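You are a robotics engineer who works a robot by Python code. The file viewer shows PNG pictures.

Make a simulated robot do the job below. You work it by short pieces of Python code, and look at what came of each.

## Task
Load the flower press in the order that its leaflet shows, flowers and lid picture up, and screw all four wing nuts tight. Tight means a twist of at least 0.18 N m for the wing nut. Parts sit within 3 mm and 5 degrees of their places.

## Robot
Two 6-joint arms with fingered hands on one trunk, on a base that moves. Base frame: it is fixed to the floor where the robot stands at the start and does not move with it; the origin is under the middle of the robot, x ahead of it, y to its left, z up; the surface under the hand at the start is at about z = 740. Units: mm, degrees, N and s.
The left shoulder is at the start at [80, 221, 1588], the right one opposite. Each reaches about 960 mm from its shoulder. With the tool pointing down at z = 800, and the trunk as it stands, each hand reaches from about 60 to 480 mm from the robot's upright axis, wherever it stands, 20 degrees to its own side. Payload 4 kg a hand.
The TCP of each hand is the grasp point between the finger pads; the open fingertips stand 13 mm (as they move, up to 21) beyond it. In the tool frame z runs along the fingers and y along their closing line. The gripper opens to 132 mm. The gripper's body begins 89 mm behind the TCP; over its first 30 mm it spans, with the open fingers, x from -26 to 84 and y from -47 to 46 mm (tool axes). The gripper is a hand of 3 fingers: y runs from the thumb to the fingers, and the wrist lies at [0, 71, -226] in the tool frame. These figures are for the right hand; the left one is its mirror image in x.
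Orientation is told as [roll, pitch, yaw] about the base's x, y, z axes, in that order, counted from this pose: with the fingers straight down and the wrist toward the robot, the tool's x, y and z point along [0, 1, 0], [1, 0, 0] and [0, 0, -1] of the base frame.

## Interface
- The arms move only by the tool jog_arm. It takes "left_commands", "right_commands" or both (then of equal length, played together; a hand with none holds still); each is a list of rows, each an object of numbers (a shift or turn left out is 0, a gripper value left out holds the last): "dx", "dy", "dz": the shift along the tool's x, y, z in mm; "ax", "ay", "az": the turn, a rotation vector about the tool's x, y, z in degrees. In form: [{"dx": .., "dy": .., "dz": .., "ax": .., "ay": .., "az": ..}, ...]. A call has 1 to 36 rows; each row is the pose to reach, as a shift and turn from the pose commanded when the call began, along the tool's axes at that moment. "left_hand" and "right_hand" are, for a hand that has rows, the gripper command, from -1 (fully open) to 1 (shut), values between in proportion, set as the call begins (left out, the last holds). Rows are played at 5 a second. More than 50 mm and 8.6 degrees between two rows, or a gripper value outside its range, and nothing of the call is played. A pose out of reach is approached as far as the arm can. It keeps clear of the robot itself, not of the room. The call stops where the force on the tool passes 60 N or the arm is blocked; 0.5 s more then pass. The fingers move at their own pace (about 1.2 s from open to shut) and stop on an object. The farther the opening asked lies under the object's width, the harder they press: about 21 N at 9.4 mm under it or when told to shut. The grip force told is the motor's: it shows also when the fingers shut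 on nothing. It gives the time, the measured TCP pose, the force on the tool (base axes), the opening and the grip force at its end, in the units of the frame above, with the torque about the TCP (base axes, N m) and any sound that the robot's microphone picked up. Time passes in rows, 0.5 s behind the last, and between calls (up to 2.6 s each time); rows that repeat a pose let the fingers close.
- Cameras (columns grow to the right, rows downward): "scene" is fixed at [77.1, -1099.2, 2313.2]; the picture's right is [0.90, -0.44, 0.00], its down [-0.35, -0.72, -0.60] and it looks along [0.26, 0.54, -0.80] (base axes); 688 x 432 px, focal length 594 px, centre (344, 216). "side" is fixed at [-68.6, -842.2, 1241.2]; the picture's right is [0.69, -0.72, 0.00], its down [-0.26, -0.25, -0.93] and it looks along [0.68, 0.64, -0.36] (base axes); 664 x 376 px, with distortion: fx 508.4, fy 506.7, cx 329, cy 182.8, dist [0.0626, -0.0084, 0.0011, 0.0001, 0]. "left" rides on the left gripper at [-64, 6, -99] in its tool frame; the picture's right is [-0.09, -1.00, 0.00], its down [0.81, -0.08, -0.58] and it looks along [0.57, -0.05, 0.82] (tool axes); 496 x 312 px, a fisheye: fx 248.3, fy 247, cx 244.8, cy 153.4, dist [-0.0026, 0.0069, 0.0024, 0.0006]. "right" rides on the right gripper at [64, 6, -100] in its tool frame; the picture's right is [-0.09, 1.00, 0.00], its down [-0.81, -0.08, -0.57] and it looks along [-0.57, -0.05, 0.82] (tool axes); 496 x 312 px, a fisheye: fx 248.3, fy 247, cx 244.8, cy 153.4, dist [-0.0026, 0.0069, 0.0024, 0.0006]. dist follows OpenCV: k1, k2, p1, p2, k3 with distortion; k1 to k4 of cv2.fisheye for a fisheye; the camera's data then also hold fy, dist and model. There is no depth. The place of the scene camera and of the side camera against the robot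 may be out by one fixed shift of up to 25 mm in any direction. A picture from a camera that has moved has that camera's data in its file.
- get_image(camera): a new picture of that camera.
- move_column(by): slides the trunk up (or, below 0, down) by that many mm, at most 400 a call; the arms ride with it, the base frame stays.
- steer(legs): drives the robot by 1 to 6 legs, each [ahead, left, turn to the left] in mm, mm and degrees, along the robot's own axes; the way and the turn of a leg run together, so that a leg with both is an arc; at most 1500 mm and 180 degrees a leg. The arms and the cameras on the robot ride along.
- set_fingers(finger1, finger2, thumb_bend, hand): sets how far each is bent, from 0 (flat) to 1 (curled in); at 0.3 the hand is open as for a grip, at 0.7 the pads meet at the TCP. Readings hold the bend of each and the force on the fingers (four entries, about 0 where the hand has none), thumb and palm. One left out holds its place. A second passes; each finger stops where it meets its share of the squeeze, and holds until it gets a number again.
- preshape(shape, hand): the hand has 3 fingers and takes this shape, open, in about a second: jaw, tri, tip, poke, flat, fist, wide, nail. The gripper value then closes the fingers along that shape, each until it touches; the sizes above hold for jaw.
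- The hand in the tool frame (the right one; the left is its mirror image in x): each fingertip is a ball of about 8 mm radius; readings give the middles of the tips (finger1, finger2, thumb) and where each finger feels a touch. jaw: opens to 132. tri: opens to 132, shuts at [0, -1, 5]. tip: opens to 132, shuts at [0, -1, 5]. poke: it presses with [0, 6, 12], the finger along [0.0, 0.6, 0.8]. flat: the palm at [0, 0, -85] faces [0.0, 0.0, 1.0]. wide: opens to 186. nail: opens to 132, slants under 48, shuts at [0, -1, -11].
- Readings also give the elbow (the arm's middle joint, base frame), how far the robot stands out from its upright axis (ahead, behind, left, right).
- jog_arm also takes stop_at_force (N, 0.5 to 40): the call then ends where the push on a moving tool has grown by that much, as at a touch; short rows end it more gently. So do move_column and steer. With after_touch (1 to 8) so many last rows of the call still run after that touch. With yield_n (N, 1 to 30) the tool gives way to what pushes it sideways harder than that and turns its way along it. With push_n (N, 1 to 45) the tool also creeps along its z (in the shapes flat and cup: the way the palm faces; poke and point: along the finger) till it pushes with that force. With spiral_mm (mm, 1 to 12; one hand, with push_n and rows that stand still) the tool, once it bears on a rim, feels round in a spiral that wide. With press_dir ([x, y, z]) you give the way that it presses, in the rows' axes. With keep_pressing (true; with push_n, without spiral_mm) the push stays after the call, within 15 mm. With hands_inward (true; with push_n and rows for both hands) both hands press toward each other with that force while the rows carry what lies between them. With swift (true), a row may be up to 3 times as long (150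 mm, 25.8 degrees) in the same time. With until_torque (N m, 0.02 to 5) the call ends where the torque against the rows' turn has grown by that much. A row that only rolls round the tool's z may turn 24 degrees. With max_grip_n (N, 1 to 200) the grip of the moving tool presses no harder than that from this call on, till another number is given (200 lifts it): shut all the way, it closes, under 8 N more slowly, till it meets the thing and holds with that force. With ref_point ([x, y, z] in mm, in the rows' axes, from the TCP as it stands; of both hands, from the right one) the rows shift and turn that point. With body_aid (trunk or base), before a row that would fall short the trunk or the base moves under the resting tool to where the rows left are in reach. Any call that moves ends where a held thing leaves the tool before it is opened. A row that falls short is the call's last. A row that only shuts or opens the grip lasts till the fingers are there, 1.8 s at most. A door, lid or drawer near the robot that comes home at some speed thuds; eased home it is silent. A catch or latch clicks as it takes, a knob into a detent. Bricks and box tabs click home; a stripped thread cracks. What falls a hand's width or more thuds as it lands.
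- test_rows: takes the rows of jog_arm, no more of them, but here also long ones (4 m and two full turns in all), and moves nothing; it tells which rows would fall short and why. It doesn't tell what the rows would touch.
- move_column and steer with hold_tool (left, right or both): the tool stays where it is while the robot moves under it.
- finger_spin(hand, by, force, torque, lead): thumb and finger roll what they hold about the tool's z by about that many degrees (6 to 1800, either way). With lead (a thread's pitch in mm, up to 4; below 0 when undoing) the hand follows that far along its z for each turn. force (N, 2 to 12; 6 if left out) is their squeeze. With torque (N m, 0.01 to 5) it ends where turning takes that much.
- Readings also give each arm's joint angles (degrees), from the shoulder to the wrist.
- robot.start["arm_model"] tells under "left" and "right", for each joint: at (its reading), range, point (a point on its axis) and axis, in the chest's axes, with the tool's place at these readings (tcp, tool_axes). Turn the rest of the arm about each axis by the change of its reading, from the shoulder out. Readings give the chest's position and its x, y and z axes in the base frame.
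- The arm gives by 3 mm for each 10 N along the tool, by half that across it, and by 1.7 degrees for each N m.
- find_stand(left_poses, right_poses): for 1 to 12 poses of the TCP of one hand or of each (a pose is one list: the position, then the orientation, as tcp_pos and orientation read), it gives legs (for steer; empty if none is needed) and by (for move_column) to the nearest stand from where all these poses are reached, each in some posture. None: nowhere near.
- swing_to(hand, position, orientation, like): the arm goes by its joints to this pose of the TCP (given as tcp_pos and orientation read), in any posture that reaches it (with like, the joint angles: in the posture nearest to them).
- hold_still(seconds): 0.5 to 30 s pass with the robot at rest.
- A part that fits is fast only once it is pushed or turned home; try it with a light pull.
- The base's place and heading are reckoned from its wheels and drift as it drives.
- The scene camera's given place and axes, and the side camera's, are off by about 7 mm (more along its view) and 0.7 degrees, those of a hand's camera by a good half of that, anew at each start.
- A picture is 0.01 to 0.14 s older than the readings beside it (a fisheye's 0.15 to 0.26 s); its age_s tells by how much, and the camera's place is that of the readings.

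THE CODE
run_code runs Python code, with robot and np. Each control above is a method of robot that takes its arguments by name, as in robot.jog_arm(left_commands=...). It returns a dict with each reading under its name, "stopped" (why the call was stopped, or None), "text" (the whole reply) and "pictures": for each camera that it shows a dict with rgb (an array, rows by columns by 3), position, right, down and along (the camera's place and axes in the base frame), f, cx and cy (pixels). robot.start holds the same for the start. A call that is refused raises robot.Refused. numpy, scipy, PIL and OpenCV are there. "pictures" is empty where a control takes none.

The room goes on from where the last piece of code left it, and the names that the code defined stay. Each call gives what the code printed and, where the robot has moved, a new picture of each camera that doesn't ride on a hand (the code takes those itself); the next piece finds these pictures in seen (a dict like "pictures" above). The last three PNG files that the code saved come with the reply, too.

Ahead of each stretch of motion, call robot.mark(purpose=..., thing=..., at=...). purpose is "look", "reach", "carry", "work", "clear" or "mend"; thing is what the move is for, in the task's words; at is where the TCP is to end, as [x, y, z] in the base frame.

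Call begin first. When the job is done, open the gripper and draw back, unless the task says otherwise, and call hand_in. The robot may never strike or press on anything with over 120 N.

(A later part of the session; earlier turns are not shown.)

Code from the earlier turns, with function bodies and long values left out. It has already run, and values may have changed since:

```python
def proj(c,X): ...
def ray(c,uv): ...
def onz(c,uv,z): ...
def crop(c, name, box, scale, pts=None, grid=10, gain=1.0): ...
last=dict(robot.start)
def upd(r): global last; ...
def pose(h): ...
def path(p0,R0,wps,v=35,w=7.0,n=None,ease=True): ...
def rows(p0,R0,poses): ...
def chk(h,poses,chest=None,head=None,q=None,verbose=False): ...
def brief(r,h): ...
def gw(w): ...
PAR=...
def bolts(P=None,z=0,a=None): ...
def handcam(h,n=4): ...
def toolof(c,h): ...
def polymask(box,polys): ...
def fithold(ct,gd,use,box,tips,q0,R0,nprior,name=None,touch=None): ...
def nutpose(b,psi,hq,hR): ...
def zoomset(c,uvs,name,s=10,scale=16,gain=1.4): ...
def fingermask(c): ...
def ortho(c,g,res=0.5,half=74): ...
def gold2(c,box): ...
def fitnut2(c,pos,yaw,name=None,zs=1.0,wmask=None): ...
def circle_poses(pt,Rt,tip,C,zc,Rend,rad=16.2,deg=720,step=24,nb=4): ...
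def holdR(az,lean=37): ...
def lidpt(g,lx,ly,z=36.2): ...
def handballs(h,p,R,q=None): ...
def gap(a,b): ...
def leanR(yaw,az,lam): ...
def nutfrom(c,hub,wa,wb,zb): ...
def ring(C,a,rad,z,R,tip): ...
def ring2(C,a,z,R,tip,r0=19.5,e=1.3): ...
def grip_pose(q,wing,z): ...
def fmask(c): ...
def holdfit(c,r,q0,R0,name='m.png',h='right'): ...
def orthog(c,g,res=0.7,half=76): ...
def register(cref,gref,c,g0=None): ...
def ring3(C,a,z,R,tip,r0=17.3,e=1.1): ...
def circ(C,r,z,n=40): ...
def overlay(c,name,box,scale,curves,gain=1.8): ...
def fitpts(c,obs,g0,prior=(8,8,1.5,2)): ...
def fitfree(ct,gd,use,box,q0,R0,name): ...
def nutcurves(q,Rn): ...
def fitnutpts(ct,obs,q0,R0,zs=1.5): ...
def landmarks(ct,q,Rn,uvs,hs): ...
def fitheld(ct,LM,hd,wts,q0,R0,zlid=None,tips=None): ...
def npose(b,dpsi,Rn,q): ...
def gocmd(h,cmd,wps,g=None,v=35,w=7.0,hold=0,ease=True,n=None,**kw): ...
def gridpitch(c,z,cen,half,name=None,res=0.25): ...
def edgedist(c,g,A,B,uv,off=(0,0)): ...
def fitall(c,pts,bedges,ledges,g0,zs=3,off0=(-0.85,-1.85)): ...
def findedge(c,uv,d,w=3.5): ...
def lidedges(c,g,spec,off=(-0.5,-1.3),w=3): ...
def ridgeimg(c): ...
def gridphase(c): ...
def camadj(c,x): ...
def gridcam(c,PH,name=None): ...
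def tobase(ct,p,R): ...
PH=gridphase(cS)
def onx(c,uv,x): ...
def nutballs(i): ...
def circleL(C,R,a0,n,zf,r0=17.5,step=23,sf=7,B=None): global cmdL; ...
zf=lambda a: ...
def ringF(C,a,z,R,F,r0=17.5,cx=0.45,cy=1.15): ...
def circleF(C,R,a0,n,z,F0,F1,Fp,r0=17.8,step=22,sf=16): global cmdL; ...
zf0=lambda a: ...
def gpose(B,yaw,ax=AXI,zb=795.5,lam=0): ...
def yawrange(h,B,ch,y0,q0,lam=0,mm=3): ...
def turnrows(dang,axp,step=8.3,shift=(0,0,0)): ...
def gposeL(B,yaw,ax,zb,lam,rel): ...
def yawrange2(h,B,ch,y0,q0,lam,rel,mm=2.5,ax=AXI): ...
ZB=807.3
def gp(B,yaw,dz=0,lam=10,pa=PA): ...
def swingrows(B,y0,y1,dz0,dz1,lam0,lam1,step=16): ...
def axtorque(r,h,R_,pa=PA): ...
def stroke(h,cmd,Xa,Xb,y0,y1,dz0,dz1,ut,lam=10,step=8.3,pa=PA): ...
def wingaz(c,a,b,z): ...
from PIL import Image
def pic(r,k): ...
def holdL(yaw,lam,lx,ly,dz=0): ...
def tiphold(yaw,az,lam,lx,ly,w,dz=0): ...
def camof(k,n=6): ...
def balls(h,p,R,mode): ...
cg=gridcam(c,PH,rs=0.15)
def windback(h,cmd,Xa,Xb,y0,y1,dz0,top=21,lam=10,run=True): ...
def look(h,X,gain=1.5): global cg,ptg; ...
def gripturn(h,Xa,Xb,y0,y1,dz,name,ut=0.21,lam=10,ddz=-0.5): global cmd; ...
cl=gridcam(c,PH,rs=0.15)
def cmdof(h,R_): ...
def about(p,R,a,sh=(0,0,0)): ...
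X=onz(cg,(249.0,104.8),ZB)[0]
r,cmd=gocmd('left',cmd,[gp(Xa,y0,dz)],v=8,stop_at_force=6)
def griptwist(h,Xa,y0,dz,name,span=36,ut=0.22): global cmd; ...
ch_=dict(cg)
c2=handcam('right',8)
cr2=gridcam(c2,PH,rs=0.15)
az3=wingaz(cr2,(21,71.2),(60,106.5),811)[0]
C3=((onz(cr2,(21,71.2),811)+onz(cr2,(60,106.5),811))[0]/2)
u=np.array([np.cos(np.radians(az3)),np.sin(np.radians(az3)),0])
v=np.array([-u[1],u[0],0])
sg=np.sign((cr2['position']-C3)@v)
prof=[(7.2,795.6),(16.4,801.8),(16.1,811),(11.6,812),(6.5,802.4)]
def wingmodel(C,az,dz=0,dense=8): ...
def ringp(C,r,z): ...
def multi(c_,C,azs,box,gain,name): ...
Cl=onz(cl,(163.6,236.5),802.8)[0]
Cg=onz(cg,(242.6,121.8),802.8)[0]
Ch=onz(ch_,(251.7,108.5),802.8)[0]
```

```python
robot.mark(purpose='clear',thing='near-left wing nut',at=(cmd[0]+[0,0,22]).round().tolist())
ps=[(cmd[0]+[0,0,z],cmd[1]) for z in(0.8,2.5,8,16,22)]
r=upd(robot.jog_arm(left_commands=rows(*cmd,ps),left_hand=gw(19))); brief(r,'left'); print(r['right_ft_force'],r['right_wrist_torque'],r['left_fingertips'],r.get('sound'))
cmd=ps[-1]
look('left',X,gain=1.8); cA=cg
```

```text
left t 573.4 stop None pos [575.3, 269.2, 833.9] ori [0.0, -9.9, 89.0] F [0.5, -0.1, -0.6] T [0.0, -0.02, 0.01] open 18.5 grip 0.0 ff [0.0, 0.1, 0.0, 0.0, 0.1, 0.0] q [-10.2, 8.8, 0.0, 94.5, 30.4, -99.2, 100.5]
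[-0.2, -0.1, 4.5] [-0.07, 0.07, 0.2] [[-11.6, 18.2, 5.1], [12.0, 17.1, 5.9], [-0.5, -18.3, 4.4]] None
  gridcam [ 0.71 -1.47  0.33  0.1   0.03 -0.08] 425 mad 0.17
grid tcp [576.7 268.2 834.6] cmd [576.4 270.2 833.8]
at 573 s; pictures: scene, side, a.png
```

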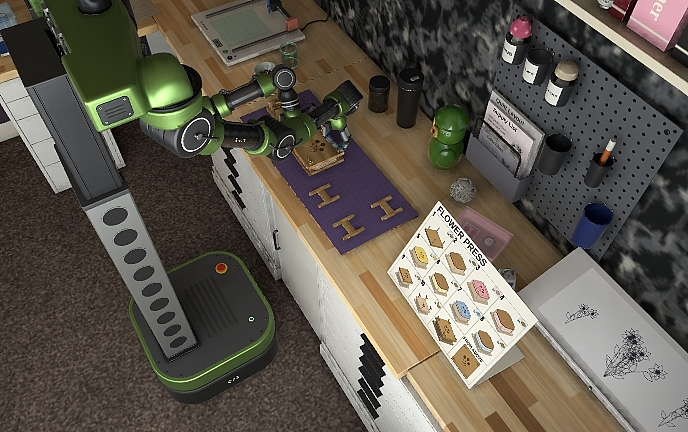

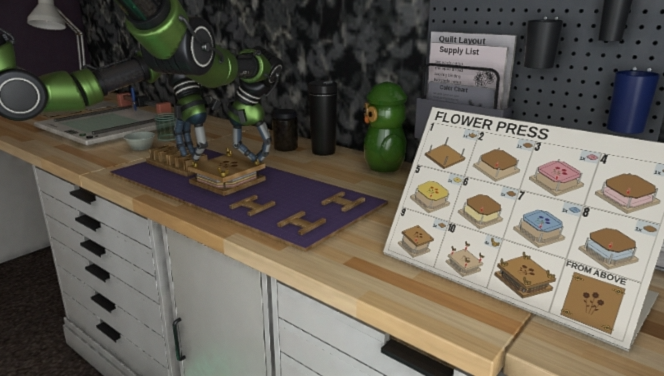

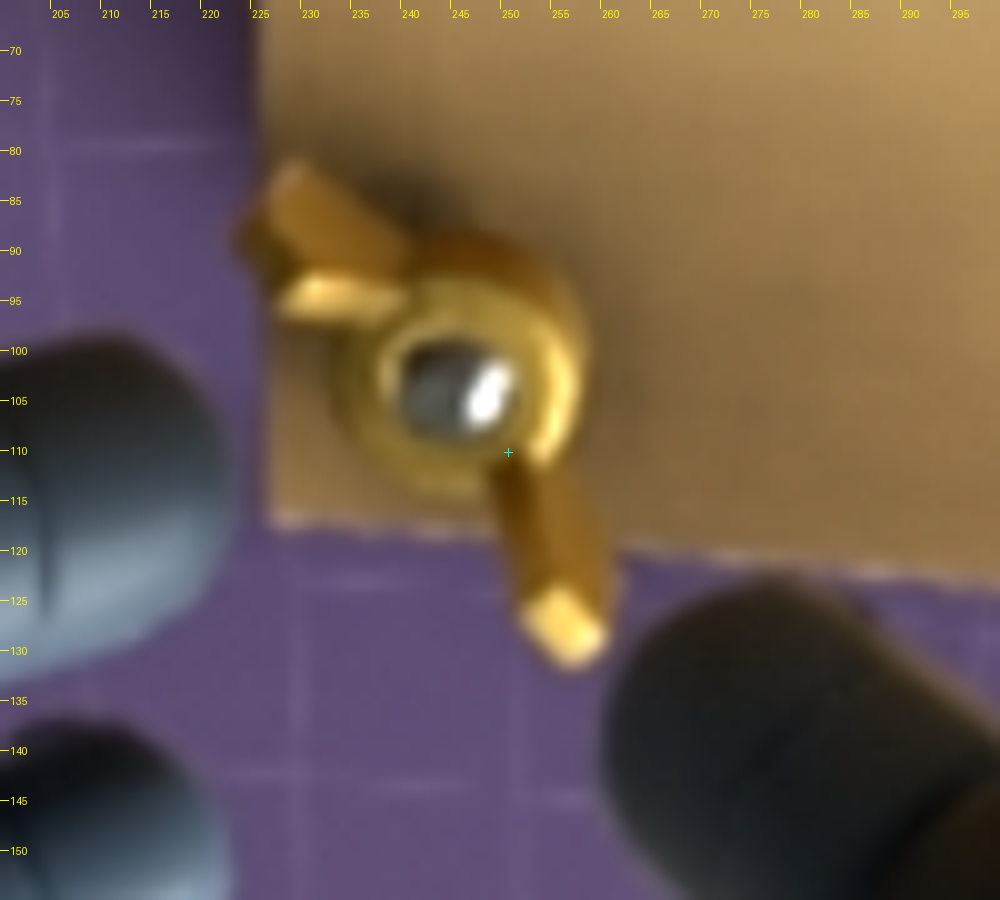

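```python
print('az',wingaz(cA,(227.5,92),(256.5,127.5),811.5),'edge',wingaz(cA,(228,117.8),(299,123.8),795.5),onz(cA,(245.3,103.3),802.8).round(1))
ims=[cA]
for k in range(2):
    r=upd(robot.hold_still(seconds=2.0)); print(r['t'],r['right_ft_force'],r['right_wrist_torque'],r['right_fingertips'],r['right_finger forces'],round(axtorque(r,'right',pose('right')[1]),3))
    ims.append(handcam('left',8))
tiles=[]
for c_ in ims:
    crop(c_,'/tmp/t.png',(215,72,275,140),7,gain=1.8,grid=5); tiles.append(np.array(Image.open('/tmp/t.png').convert('RGB')))
Image.fromarray(np.hstack(tiles)).save('/tmp/a.png')
```

```text
az (42.9, 27.0) edge (94.5, 46.6) [[584.1 273.9 802.8]]
575.4 [-0.3, -0.9, 4.6] [-0.07, 0.03, 0.11] [[11.7, 2.9, 2.8], [-11.5, 10.2, 3.9], [-0.3, -7.6, 1.9]] [7.9, 13.8, 0.1, 0.0, 20.9, 0.0] 0.108
577.4 [-1.1, 0.2, 4.1] [-0.02, 0.07, 0.16] [[11.7, 2.9, 2.8], [-11.5, 10.2, 3.9], [-0.3, -7.6, 1.9]] [8.3, 13.4, 0.1, 0.1, 20.7, 0.0] 0.166
at 577 s; pictures: scene, side, t.png, a.png
```

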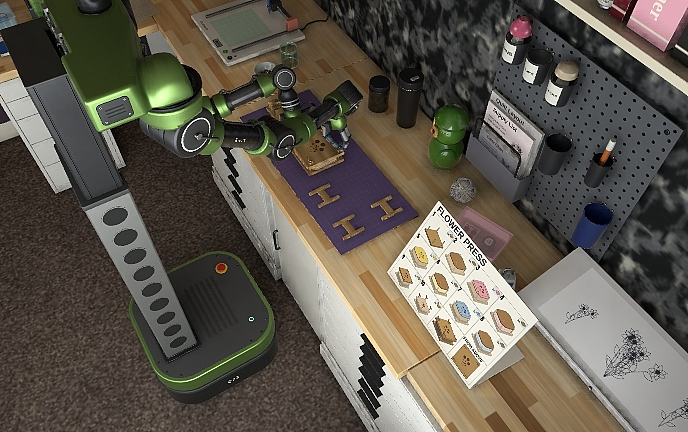

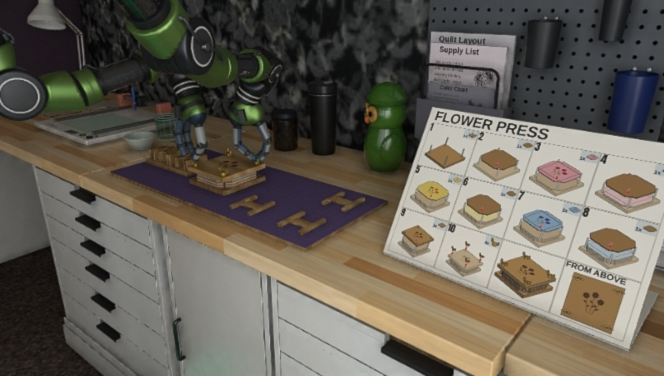

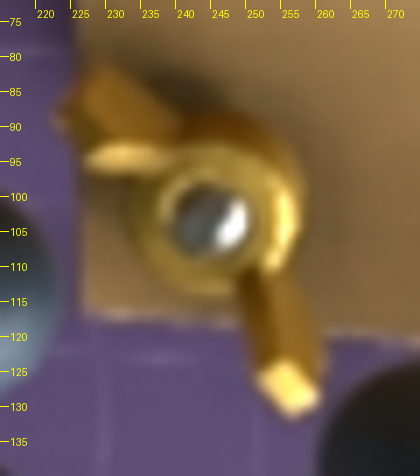

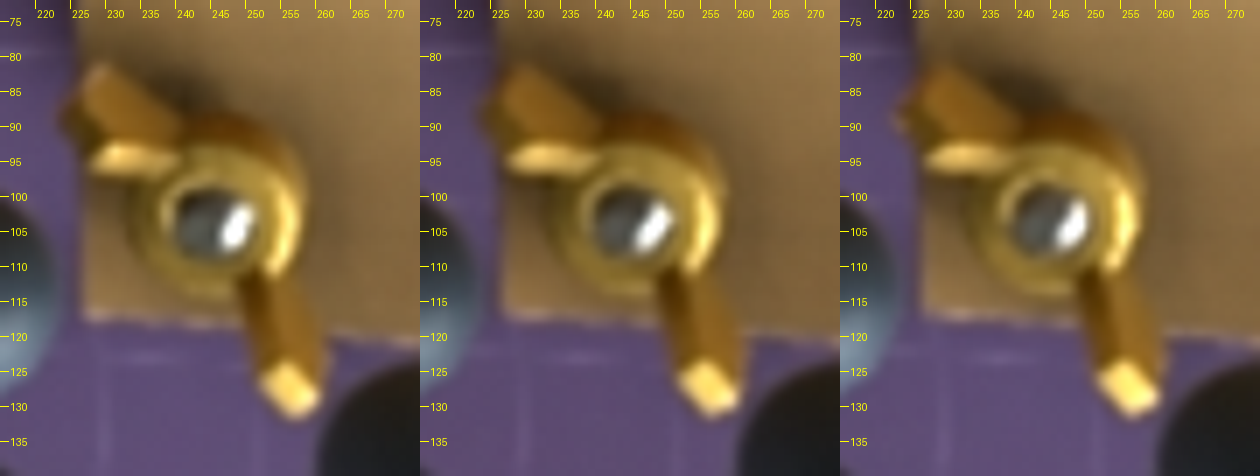

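```python
X=np.array([584.1,273.9,807.3]); Xa=X+[0.3,1.7,0]; dz=1.6; y0=110
br=balls('right',*pose('right'),6)
print([int(gap(balls('left',*gp(Xa,y,z),14),br)) for y,z in((89,22),(100,22),(110,20),(110,2),(100,2),(90,2))])
ps=path(*cmd,[gp(Xa,y0,19),gp(Xa,y0,dz)],v=7)
t=robot.test_rows(left_commands=rows(*cmd,ps)); print(t['text'][:200],len(ps))
```

```text
[14, 24, 23, 22, 26, 20]
every row is in reach
left fingertips at the last pose, as now bent (base frame): [[584.0, 294.0, 812.0], [562.0, 285.0, 810.0], [585.0, 257.0, 806.0]] 8
at 577 s; pictures: scene, side
```

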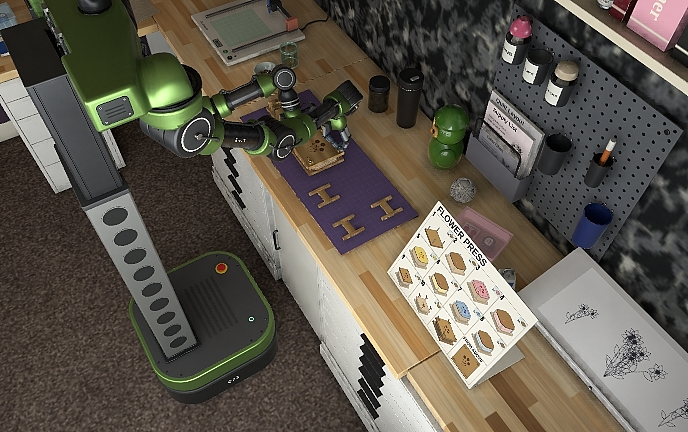

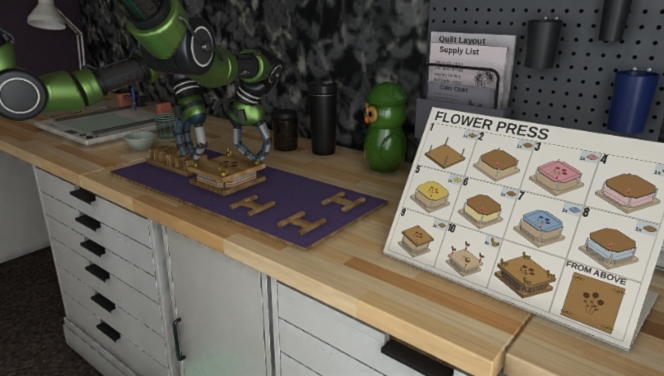

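```python
robot.mark(purpose='reach',thing='near-left wing nut (steady the press and tighten again)',at=ps[-1][0].round().tolist())
r=upd(robot.jog_arm(left_commands=rows(*cmd,ps),stop_at_force=6)); brief(r,'left'); print(r['left_fingertips'],r.get('left_touch'),r['right_ft_force'],r['right_wrist_torque']); cmd=ps[-1]
look('left',X,gain=2.0)
Cc=onz(cg,proj(cg,[np.r_[X[:2],802.8]]),802.8)[0]; u=proj(cg,[X])[0].astype(int)
multi(cg,Cc,(43,50),[u[0]-35,u[1]-38,u[0]+35,u[1]+40],2.2,'/tmp/o2.png')
```

```text
left t 579.7 stop None pos [578.1, 272.4, 814.3] ori [0.4, -9.8, 110.0] F [-0.3, 0.5, 0.1] T [0.0, -0.01, -0.02] open 18.5 grip 0.0 ff [0.0, 0.1, 0.1, 0.0, 0.3, 0.1] q [-10.0, 7.3, 0.0, 93.0, 27.2, -86.9, 117.0]
[[-11.6, 18.2, 5.1], [12.0, 17.1, 5.9], [-0.5, -18.3, 4.4]] None [-0.9, -0.9, 3.2] [-0.03, 0.06, 0.08]
  gridcam [ 0.75 -2.43  0.73  0.2  -0.1  -0.16] 567 mad 0.19
grid tcp [579.5 271.2 814.7] cmd [579.1 272.7 812.5]
at 580 s; pictures: scene, side, a.png, o2.png
```

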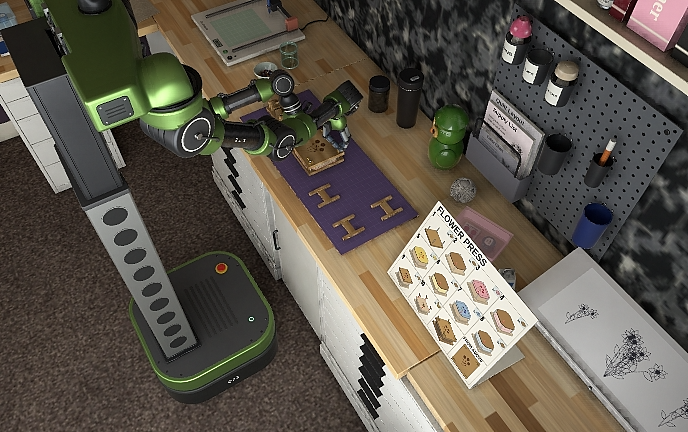

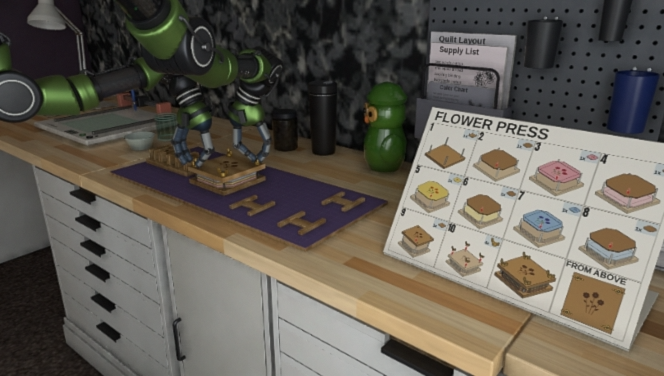

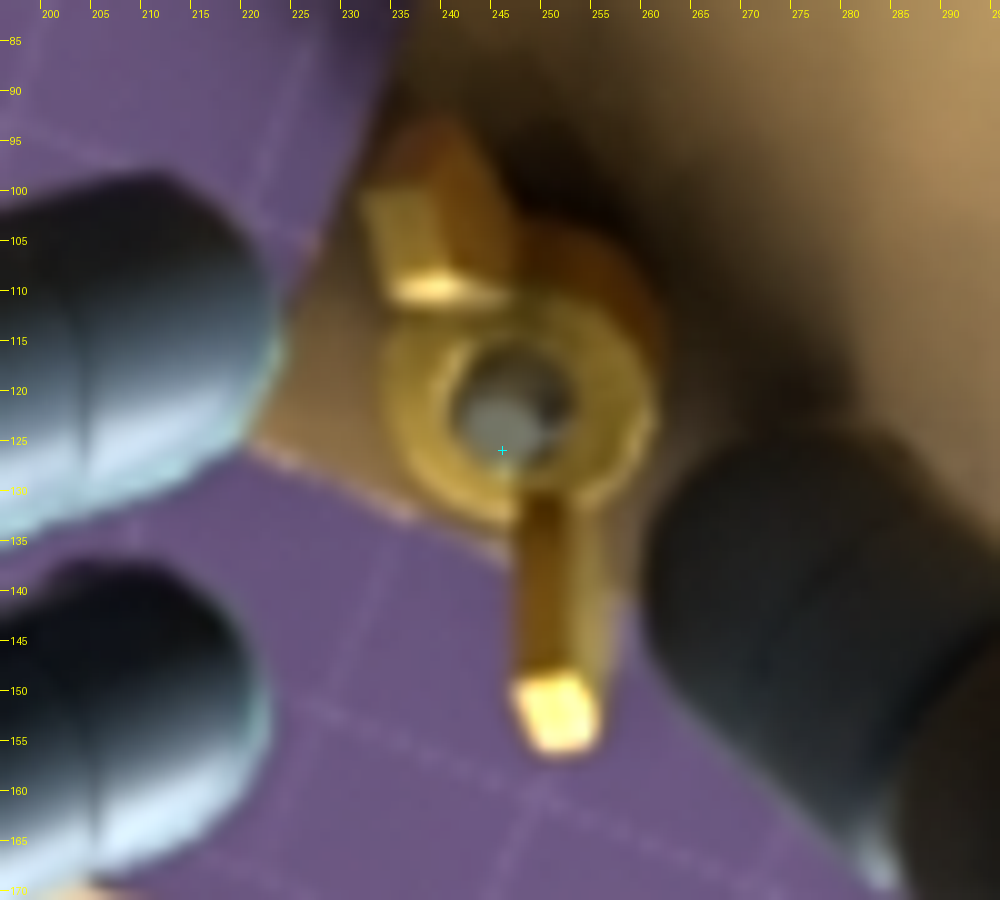

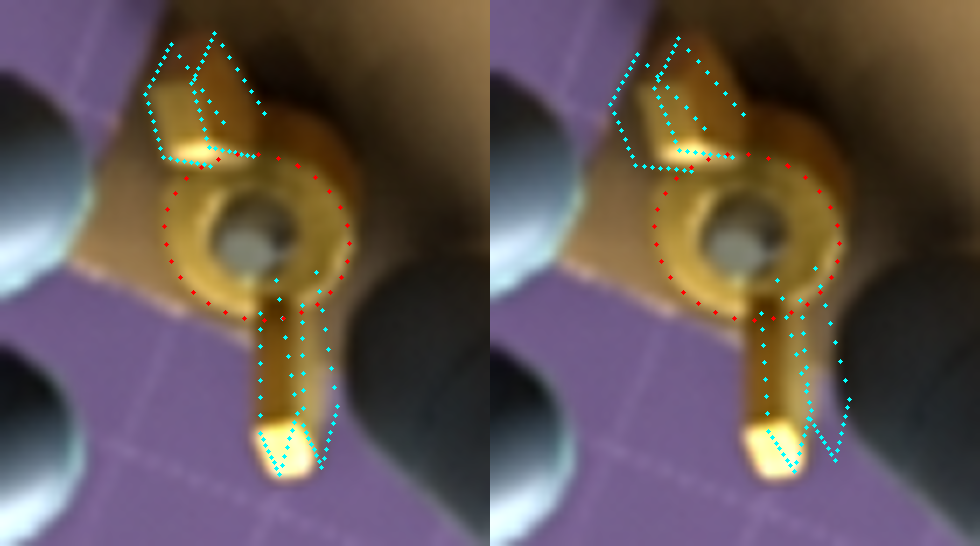

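```python
r=upd(robot.jog_arm(left_commands=[{}]*2,left_hand=gw(1))); brief(r,'left'); print(r['left_fingertips'],r.get('left_touch'),'right',r['right_ft_force'],r['right_wrist_torque'])
cmdL=cmd
if r['stopped'] is None and np.linalg.norm(r['left_ft_force'])<6:
    pR,RR=pose('right')
    robot.mark(purpose='work',thing='far-right wing nut (screw tight)',at=pR.round().tolist())
    pr=[about(pR,RR,-a) for a in(2,5,8,11,13)]
    r=upd(robot.jog_arm(right_commands=rows(pR,RR,pr),until_torque=0.17)); brief(r,'right'); print('axis',axtorque(r,'right',pose('right')[1]),r['right_fingertips'],r.get('right_touch'),'left',r['left_ft_force'],r['left_wrist_torque'],r.get('sound'))
look('left',X,gain=2.0)
```

```text
left t 581.2 stop None pos [580.2, 271.8, 814.0] ori [0.2, -9.8, 110.6] F [5.8, -2.4, 0.5] T [0.05, -0.08, 0.36] open 9.8 grip 21.1 ff [11.9, 2.0, 0.0, 0.0, 20.5, 0.0] q [-10.1, 7.3, 0.0, 93.0, 27.0, -86.4, 117.5]
[[-13.1, 13.7, 4.6], [12.0, -4.4, -0.8], [0.2, -13.9, 3.0]] [[-14.9, 10.3, 5.4], [5.4, -5.4, -0.9], [2.6, -8.5, 3.9]] right [-4.5, 0.6, 5.0] [-0.02, 0.05, 0.12]
  gridcam [ 0.35 -2.82  0.07  0.17 -0.03 -0.24] 551 mad 0.19
grid tcp [580.4 270.5 813.9] cmd [579.1 272.7 812.5]
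at 581 s; pictures: scene, side, a.png
```

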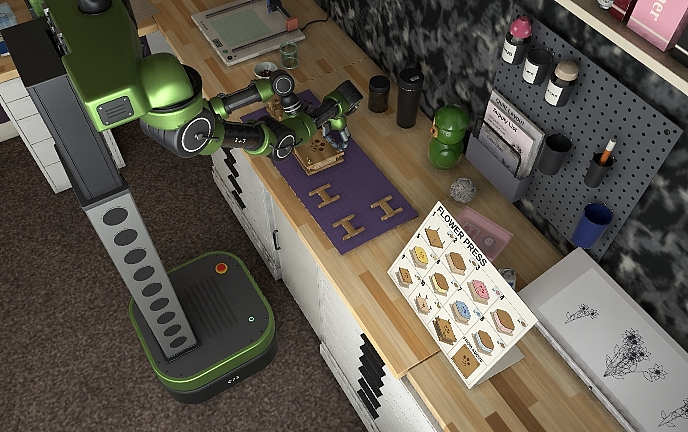

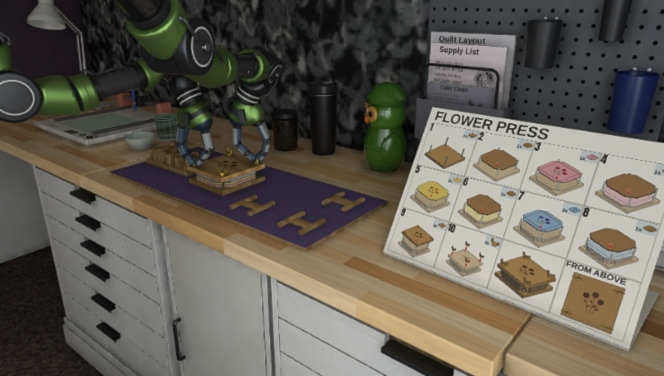

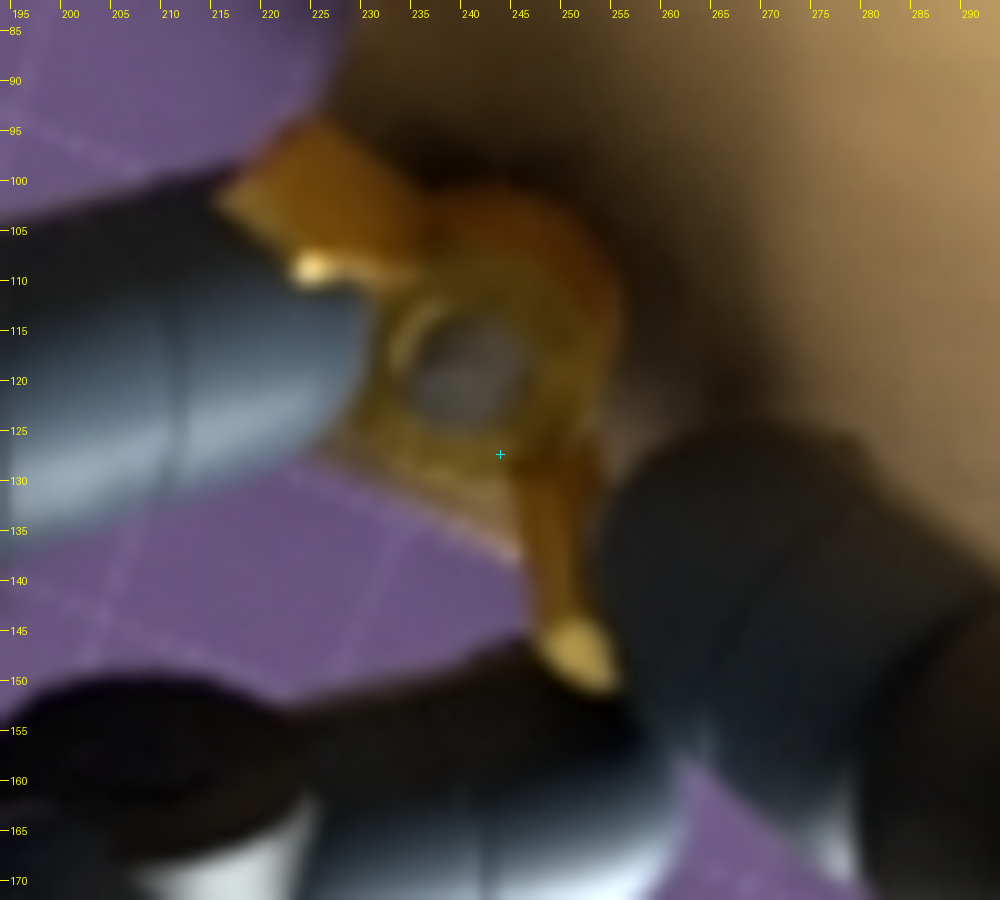

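```python
cB=cg; print('B0 az',wingaz(cB,(220.5,105),(251.8,147.5),811.5))
pR,RR=pose('right'); c_before=handcam('right',6)
robot.mark(purpose='work',thing='far-right wing nut (screw tight)',at=pR.round().tolist())
pr=[about(pR,RR,-a) for a in(2,5,8,11,13)]
r=upd(robot.jog_arm(right_commands=rows(pR,RR,pr),until_torque=0.2)); brief(r,'right'); print('axis',axtorque(r,'right',pose('right')[1]),r['right_fingertips'],r.get('right_touch'),r.get('sound'))
brief(r,'left'); print(r['left_fingertips'],r.get('left_touch'))
c_after=handcam('right',6); tiles=[]
for c_ in(c_before,c_after):
    crop(c_,'/tmp/t.png',(222,120,292,195),7,gain=1.8,grid=5); tiles.append(np.array(Image.open('/tmp/t.png').convert('RGB')))
Image.fromarray(np.hstack(tiles)).save('/tmp/t.png')
look('left',X,gain=2.0)
```

```text
B0 az (60.3, 27.7)
right t 582.8 stop stopped in row 5 (right hand): the torque grew by the amount asked; the commanded pose is now the measured one pos [706.9, 176.8, 812.9] ori [-1.0, -9.8, -60.5] F [-1.2, 0.3, 3.4] T [-0.03, 0.12, 0.24] open 5.4 grip 20.9 ff [6.8, 14.9, 0.0, 0.1, 22.5, 0.1] q [-19.9, 38.5, 0.0, 45.4, 30.0, -87.7, 83.3]
axis 0.2459800647192292 [[11.7, 2.1, 1.2], [-12.1, 11.9, 5.3], [-0.1, -9.5, 2.7]] [[7.8, -2.5, 1.6], [-13.8, 8.5, 3.8], [3.2, -3.6, 4.0]] None
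left t 582.8 stop stopped in row 5 (right hand): the torque grew by the amount asked; the commanded pose is now the measured one pos [579.9, 273.2, 814.0] ori [0.0, -9.8, 111.2] F [3.4, -0.5, -0.2] T [0.08, -0.08, 0.34] open 9.4 grip 20.9 ff [11.8, 2.7, 0.0, 0.0, 18.0, 0.0] q [-10.1, 7.2, 0.0, 93.1, 26.8, -86.0, 118.0]
[[-13.1, 13.7, 4.6], [11.3, -3.8, -0.4], [0.2, -13.9, 3.0]] [[-14.8, 10.2, 5.5], [4.7, -5.6, -0.4], [3.0, -9.1, 4.0]]
  gridcam [ 0.48 -3.05  0.99  0.12 -0.08 -0.35] 542 mad 0.19
grid tcp [580.8 271.1 814. ] cmd [579.1 272.7 812.5]
at 583 s; pictures: scene, side, t.png, a.png
```

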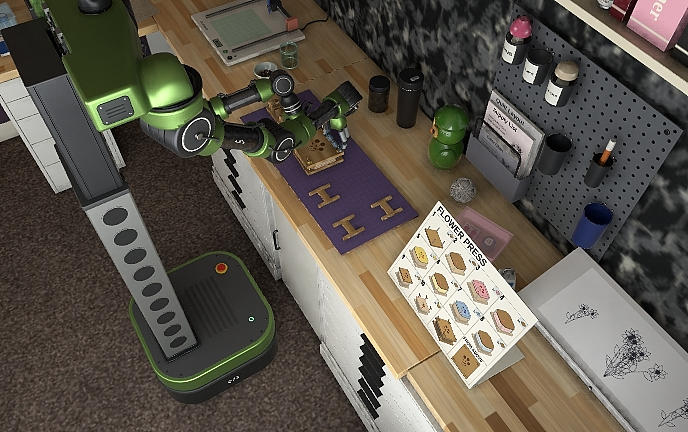

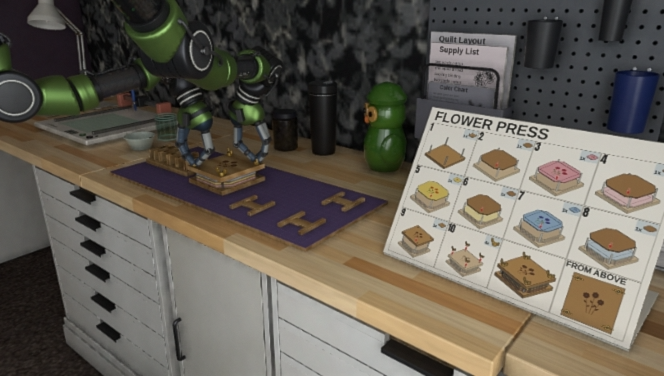

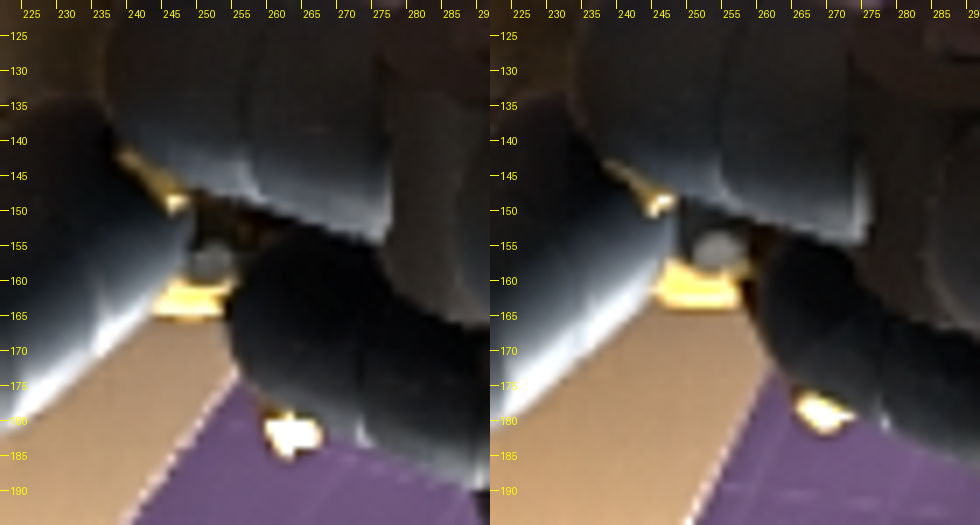

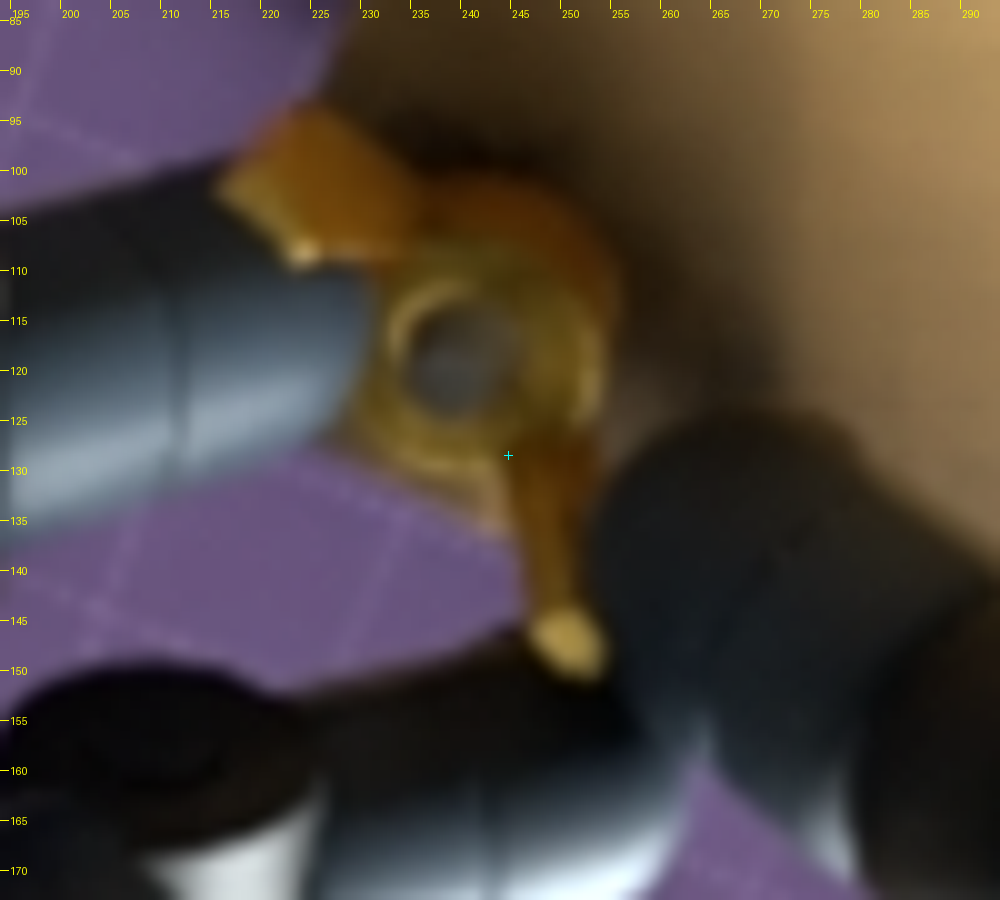

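```python
cr=gridcam(c_after,PH,rs=0.15)
b0=onz(cg,(238.8,120.3),ZB)[0]; b2=onz(cr,(254.7,155.5),ZB)[0]; ctr=(b0+b2)/2; d_=b2-b0; yawP=np.degrees(np.arctan2(d_[1],d_[0]))+45
print(b0.round(1),b2.round(1),np.linalg.norm(d_).round(1),ctr.round(1),round(yawP,1),'start',PAR['press'])
gP=np.array([ctr[0],ctr[1],762,yawP]); B0,B1,B2,B3=bolts(gP,45.3,56.7); print(np.round([B0,B1,B2,B3],1))
azB3=72.3+yawP-4.2; azB1=103.7+yawP-4.2; yL=round(azB3+70); yR=round(azB1-110); print(azB3,azB1,yL,yR)
pL,RL=pose('left'); pR,RR=pose('right')
up=(0.8,2.5,8,16)
mL=gp(np.array([640,302.]),126,24); mR=gp(np.array([655,118.]),-34,24)
pl=[(pL+[0,0,z],RL) for z in up]; pr=[(pR+[0,0,z],RR) for z in up]
pl+=path(*pl[-1],[(pL+[12,14,23],leanR(115,295,10)),mL],n=6); pr+=path(*pr[-1],[(pR+[-8,-24,23],leanR(-54,126,10)),mR],n=6)
print([int(gap(balls('left',*a,18),balls('right',*b,18))) for a,b in zip(pl,pr)]); qa=chk('left',pl); qb=chk('right',pr)
chU=np.array(last['chest position'])+[0,0,75]
pl2=path(*mL,[gp(np.array([680,296.]),137,23),gp(B3,yL,21)],n=7); pr2=path(*mR,[gp(np.array([608,132.]),-17,23),gp(B1,yR,22)],n=7)
print([int(gap(balls('left',*a,18),balls('right',*b,18))) for a,b in zip(pl2,pr2)]); chk('left',pl2,chU,q=qa); chk('right',pr2,chU,q=qb)
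```

```text
gridcam [ 1.07 -0.99  0.2   0.24 -0.29 -1.05] 770 mad 0.18
[586.8 278.7 807.3] [702.3 169.6 807.3] 158.9 [644.6 224.1 807.3] 1.6 start [623.8 225.  761.    5. ]
[[586.3 279.2 807.3]
 [589.5 165.8 807.3]
 [702.9 169.1 807.3]
 [699.6 282.4 807.3]]
69.73857595475884 101.13857595475885 140 -9
[24, 24, 24, 24, 25, 28, 32, 38, 41, 35]
left 10 rows; margin 26.4 err 0.0 max step 2.4 end [ -7.  15.  86.  23. -82. 129.]
right 10 rows; margin 3.9 err 0.0 max step 5.8 end [ -18.   27.   69.   26. -111.   62.]
[30, 23, 25, 35, 46, 25, 16]
left 7 rows; margin 33.9 err 0.0 max step 14.0 end [ -9.  26.  56.  20. -59. 138.]
right 7 rows; margin 7.3 err 0.0 max step 14.0 end [ -26.   23.   62.   20. -108.   42.]
at 583 s; pictures: none, as the robot has not moved
```

```python
robot.mark(purpose='reach',thing='far-left and near-right wing nuts (second round of tightening)',at=pr2[-1][0].round().tolist())
r=upd(robot.jog_arm(left_commands=rows(pL,RL,pl),right_commands=rows(pR,RR,pr),left_hand=gw(19),right_hand=gw(18))); brief(r,'left'); brief(r,'right'); print(r.get('sound'))
cLm=gridcam(handcam('left',8),PH,rs=0.15); cRm=gridcam(handcam('right',8),PH,rs=0.15)
if r['stopped'] is None:
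    r=upd(robot.move_column(by=75,hold_tool='both')); print(r['stopped'],r['chest position'])
    pL,RL=pose('left'); pR,RR=pose('right')
    pl2=path(pL,RL,[gp(np.array([680,296.]),137,23),gp(B3,yL,21)],n=7); pr2=path(pR,RR,[gp(np.array([608,132.]),-17,23),gp(B1,yR,22)],n=7)
    if r['stopped'] is None:
        r=upd(robot.jog_arm(left_commands=rows(pL,RL,pl2),right_commands=rows(pR,RR,pr2))); brief(r,'left'); brief(r,'right'); cmdL=pl2[-1]; cmdR=pr2[-1]
def look2(XL,XR,gain=1.7):
    global cgL,cgR,ptL,ptR
    for h,X_,nm in(('left',XL,'/tmp/a.png'),('right',XR,'/tmp/b.png')):
        c_=gridcam(handcam(h,8),PH,rs=0.15); p_=toolof(c_,h)[0]; print(h,'grid tcp',p_.round(1))
        u=proj(c_,[X_])[0].astype(int); crop(c_,nm,(u[0]-50,u[1]-45,u[0]+50,u[1]+45),10,pts=proj(c_,[X_]),gain=gain,grid=5)
        if h=='left': cgL,ptL=c_,p_
        else: cgR,ptR=c_,p_
tiles=[]
for c_,B in((cLm,B0),(cRm,B2)):
    u=proj(c_,[B])[0].astype(int); print(u); crop(c_,'/tmp/t.png',(u[0]-35,u[1]-35,u[0]+35,u[1]+35),8,gain=1.7,grid=5); tiles.append(np.array(Image.open('/tmp/t.png').convert('RGB')))
Image.fromarray(np.hstack(tiles)).save('/tmp/t.png')
look2(B3,B1)
```

```text
left t 586.7 stop None pos [636.4, 297.9, 834.0] ori [0.4, -9.9, 125.3] F [-0.1, -0.1, 0.5] T [0.02, 0.02, -0.01] open 19.4 grip 0.0 ff [0.1, 0.1, 0.0, 0.0, 0.0, 0.1] q [-7.0, 15.1, 0.0, 86.2, 23.8, -82.7, 128.4]
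right t 586.7 stop None pos [657.8, 123.1, 833.9] ori [0.2, -10.1, -34.5] F [-0.3, 0.6, 0.2] T [-0.02, 0.01, 0.0] open 17.3 grip 0.1 ff [0.0, 0.1, 0.0, 0.1, 0.0, 0.1] q [-17.4, 25.7, 0.0, 70.5, 26.5, -111.2, 63.1]
None
  gridcam [ 0.73 -3.09  0.87  0.29 -0.16 -0.17] 517 mad 0.14
  gridcam [ 0.19  0.01  0.43  0.01 -0.04 -0.1 ] 829 mad 0.18
None [83.1, 114.7, 1467.8]
left t 590.6 stop None pos [696.0, 275.2, 833.4] ori [-0.2, -10.0, 140.1] F [-0.5, 0.5, -0.1] T [-0.02, -0.02, 0.0] open 19.4 grip 0.0 ff [0.0, 0.1, 0.0, 0.0, 0.1, 0.0] q [-9.8, 25.4, 0.0, 58.0, 19.3, -59.2, 138.6]
right t 590.6 stop None pos [589.5, 172.6, 834.0] ori [0.1, -10.3, -9.2] F [0.3, -0.4, -0.6] T [-0.02, -0.03, -0.02] open 17.3 grip 0.0 ff [0.0, 0.1, 0.0, 0.0, 0.0, 0.1] q [-26.5, 21.7, 0.0, 64.1, 19.7, -108.0, 42.8]
[222 177]
[249  14]
  gridcam [ 0.84 -1.85  0.78  0.26 -0.05 -0.13] 430 mad 0.09
left grid tcp [697.2 274.5 833.4]
  gridcam [ 0.88 -0.65 -1.13  0.04  0.02 -0.27] 505 mad 0.19
right grid tcp [589.5 171.9 833.1]
at 591 s; pictures: scene, side, t.png, a.png, b.png
```

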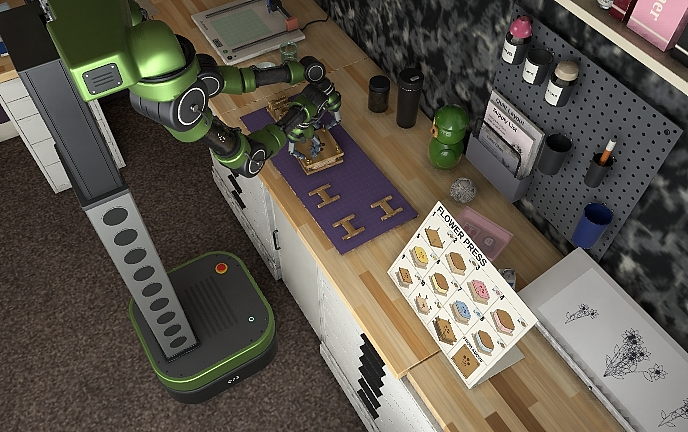

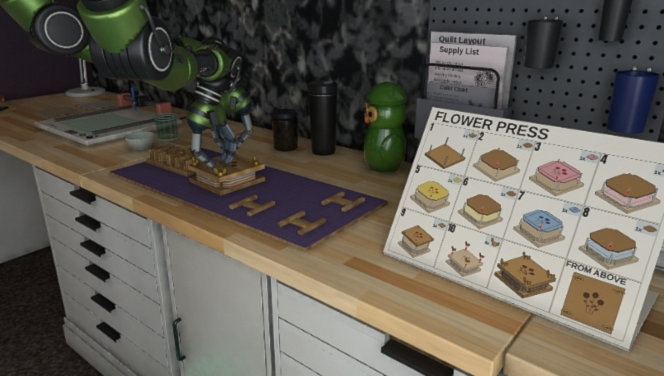

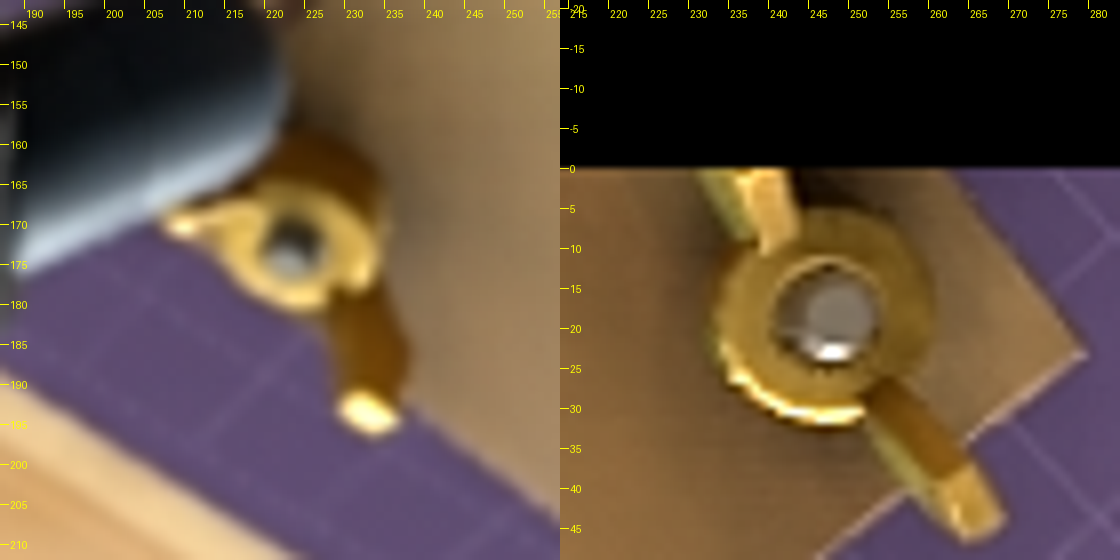

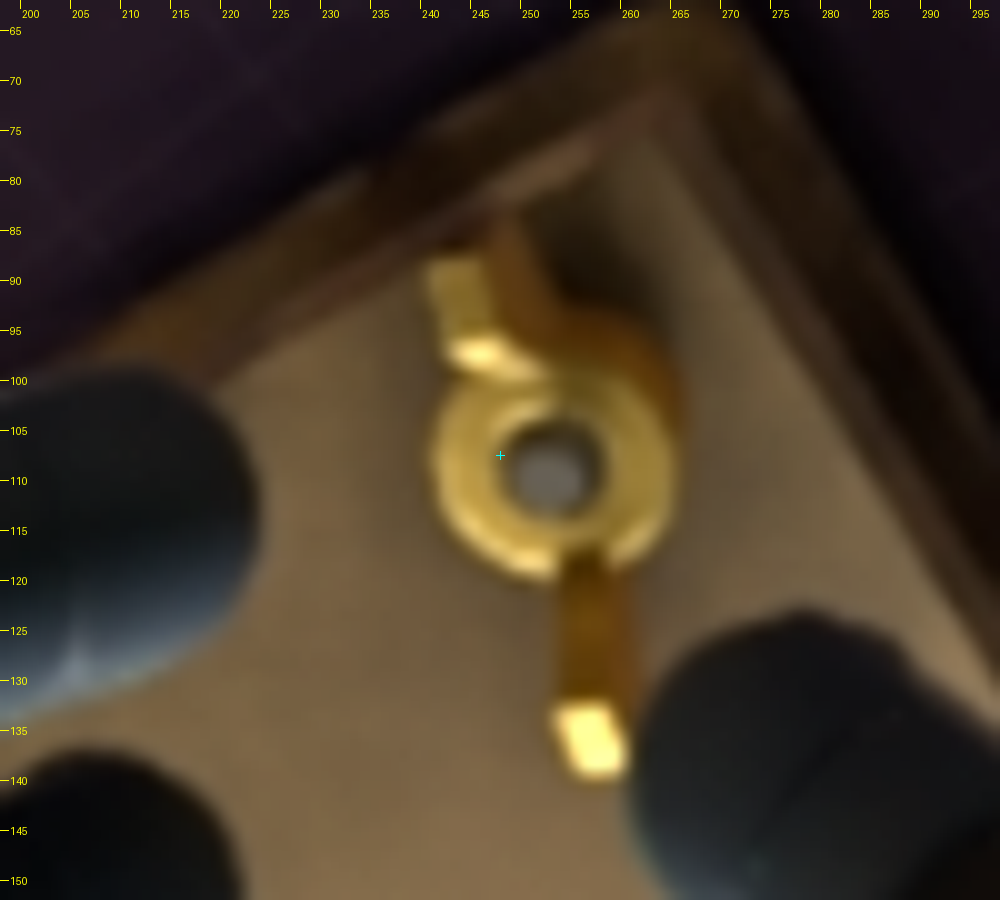

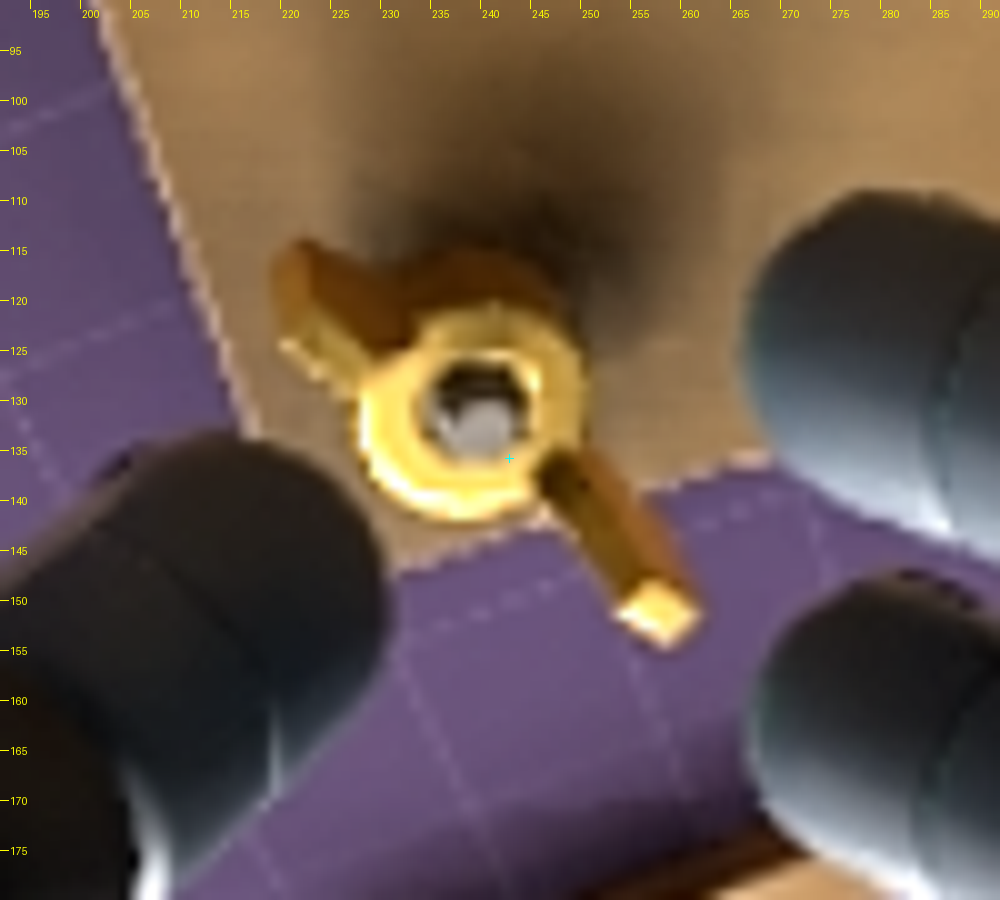

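```python
x3=onz(cgL,(253.0,109.8),ZB)[0]; x1=onz(cgR,(239.6,132.8),ZB)[0]; d_=x3-x1; yawP=np.degrees(np.arctan2(d_[1],d_[0]))-45
print(x3.round(1),x1.round(1),np.linalg.norm(d_).round(1),'press yaw',round(yawP,1))
print('B3',wingaz(cgL,(244,92),(257,136),811.5),'B1',wingaz(cgR,(222,120.8),(257.7,151.5),812.5),'B0',wingaz(cLm,(207.5,168),(233,193.5),811.5))
d_=onz(cRm,(264.8,42),812.5)[0]-onz(cRm,(248.7,18.3),807.3)[0]; print('B2',round(np.degrees(np.arctan2(d_[1],d_[0]))%180,1))
# earlier views of B1
for nm,c_ in(('t573',cA),('t581',cB),('t583',cg)):
    print(nm,proj(c_,[x1]).round(0))
tiles=[]
for c_ in(cA,cB,cg,cLm):
    u=proj(c_,[x1])[0].astype(int); crop(c_,'/tmp/t.png',(u[0]-36,u[1]-32,u[0]+36,u[1]+32),6,gain=1.7,grid=5); tiles.append(np.array(Image.open('/tmp/t.png').convert('RGB')))
Image.fromarray(np.vstack([np.hstack(tiles[:2]),np.hstack(tiles[2:])])).save('/tmp/t.png')
```

```text
[701.3 279.8 807.3] [588.2 168.6 807.3] 158.6 press yaw -0.5
B3 (71.6, 28.2) B1 (117.6, 30.6) B0 (80.0, 27.4)
B2 81.2
t573 [[410. 131.]]
t581 [[392. 201.]]
t583 [[392. 203.]]
at 591 s; pictures: t.png
```

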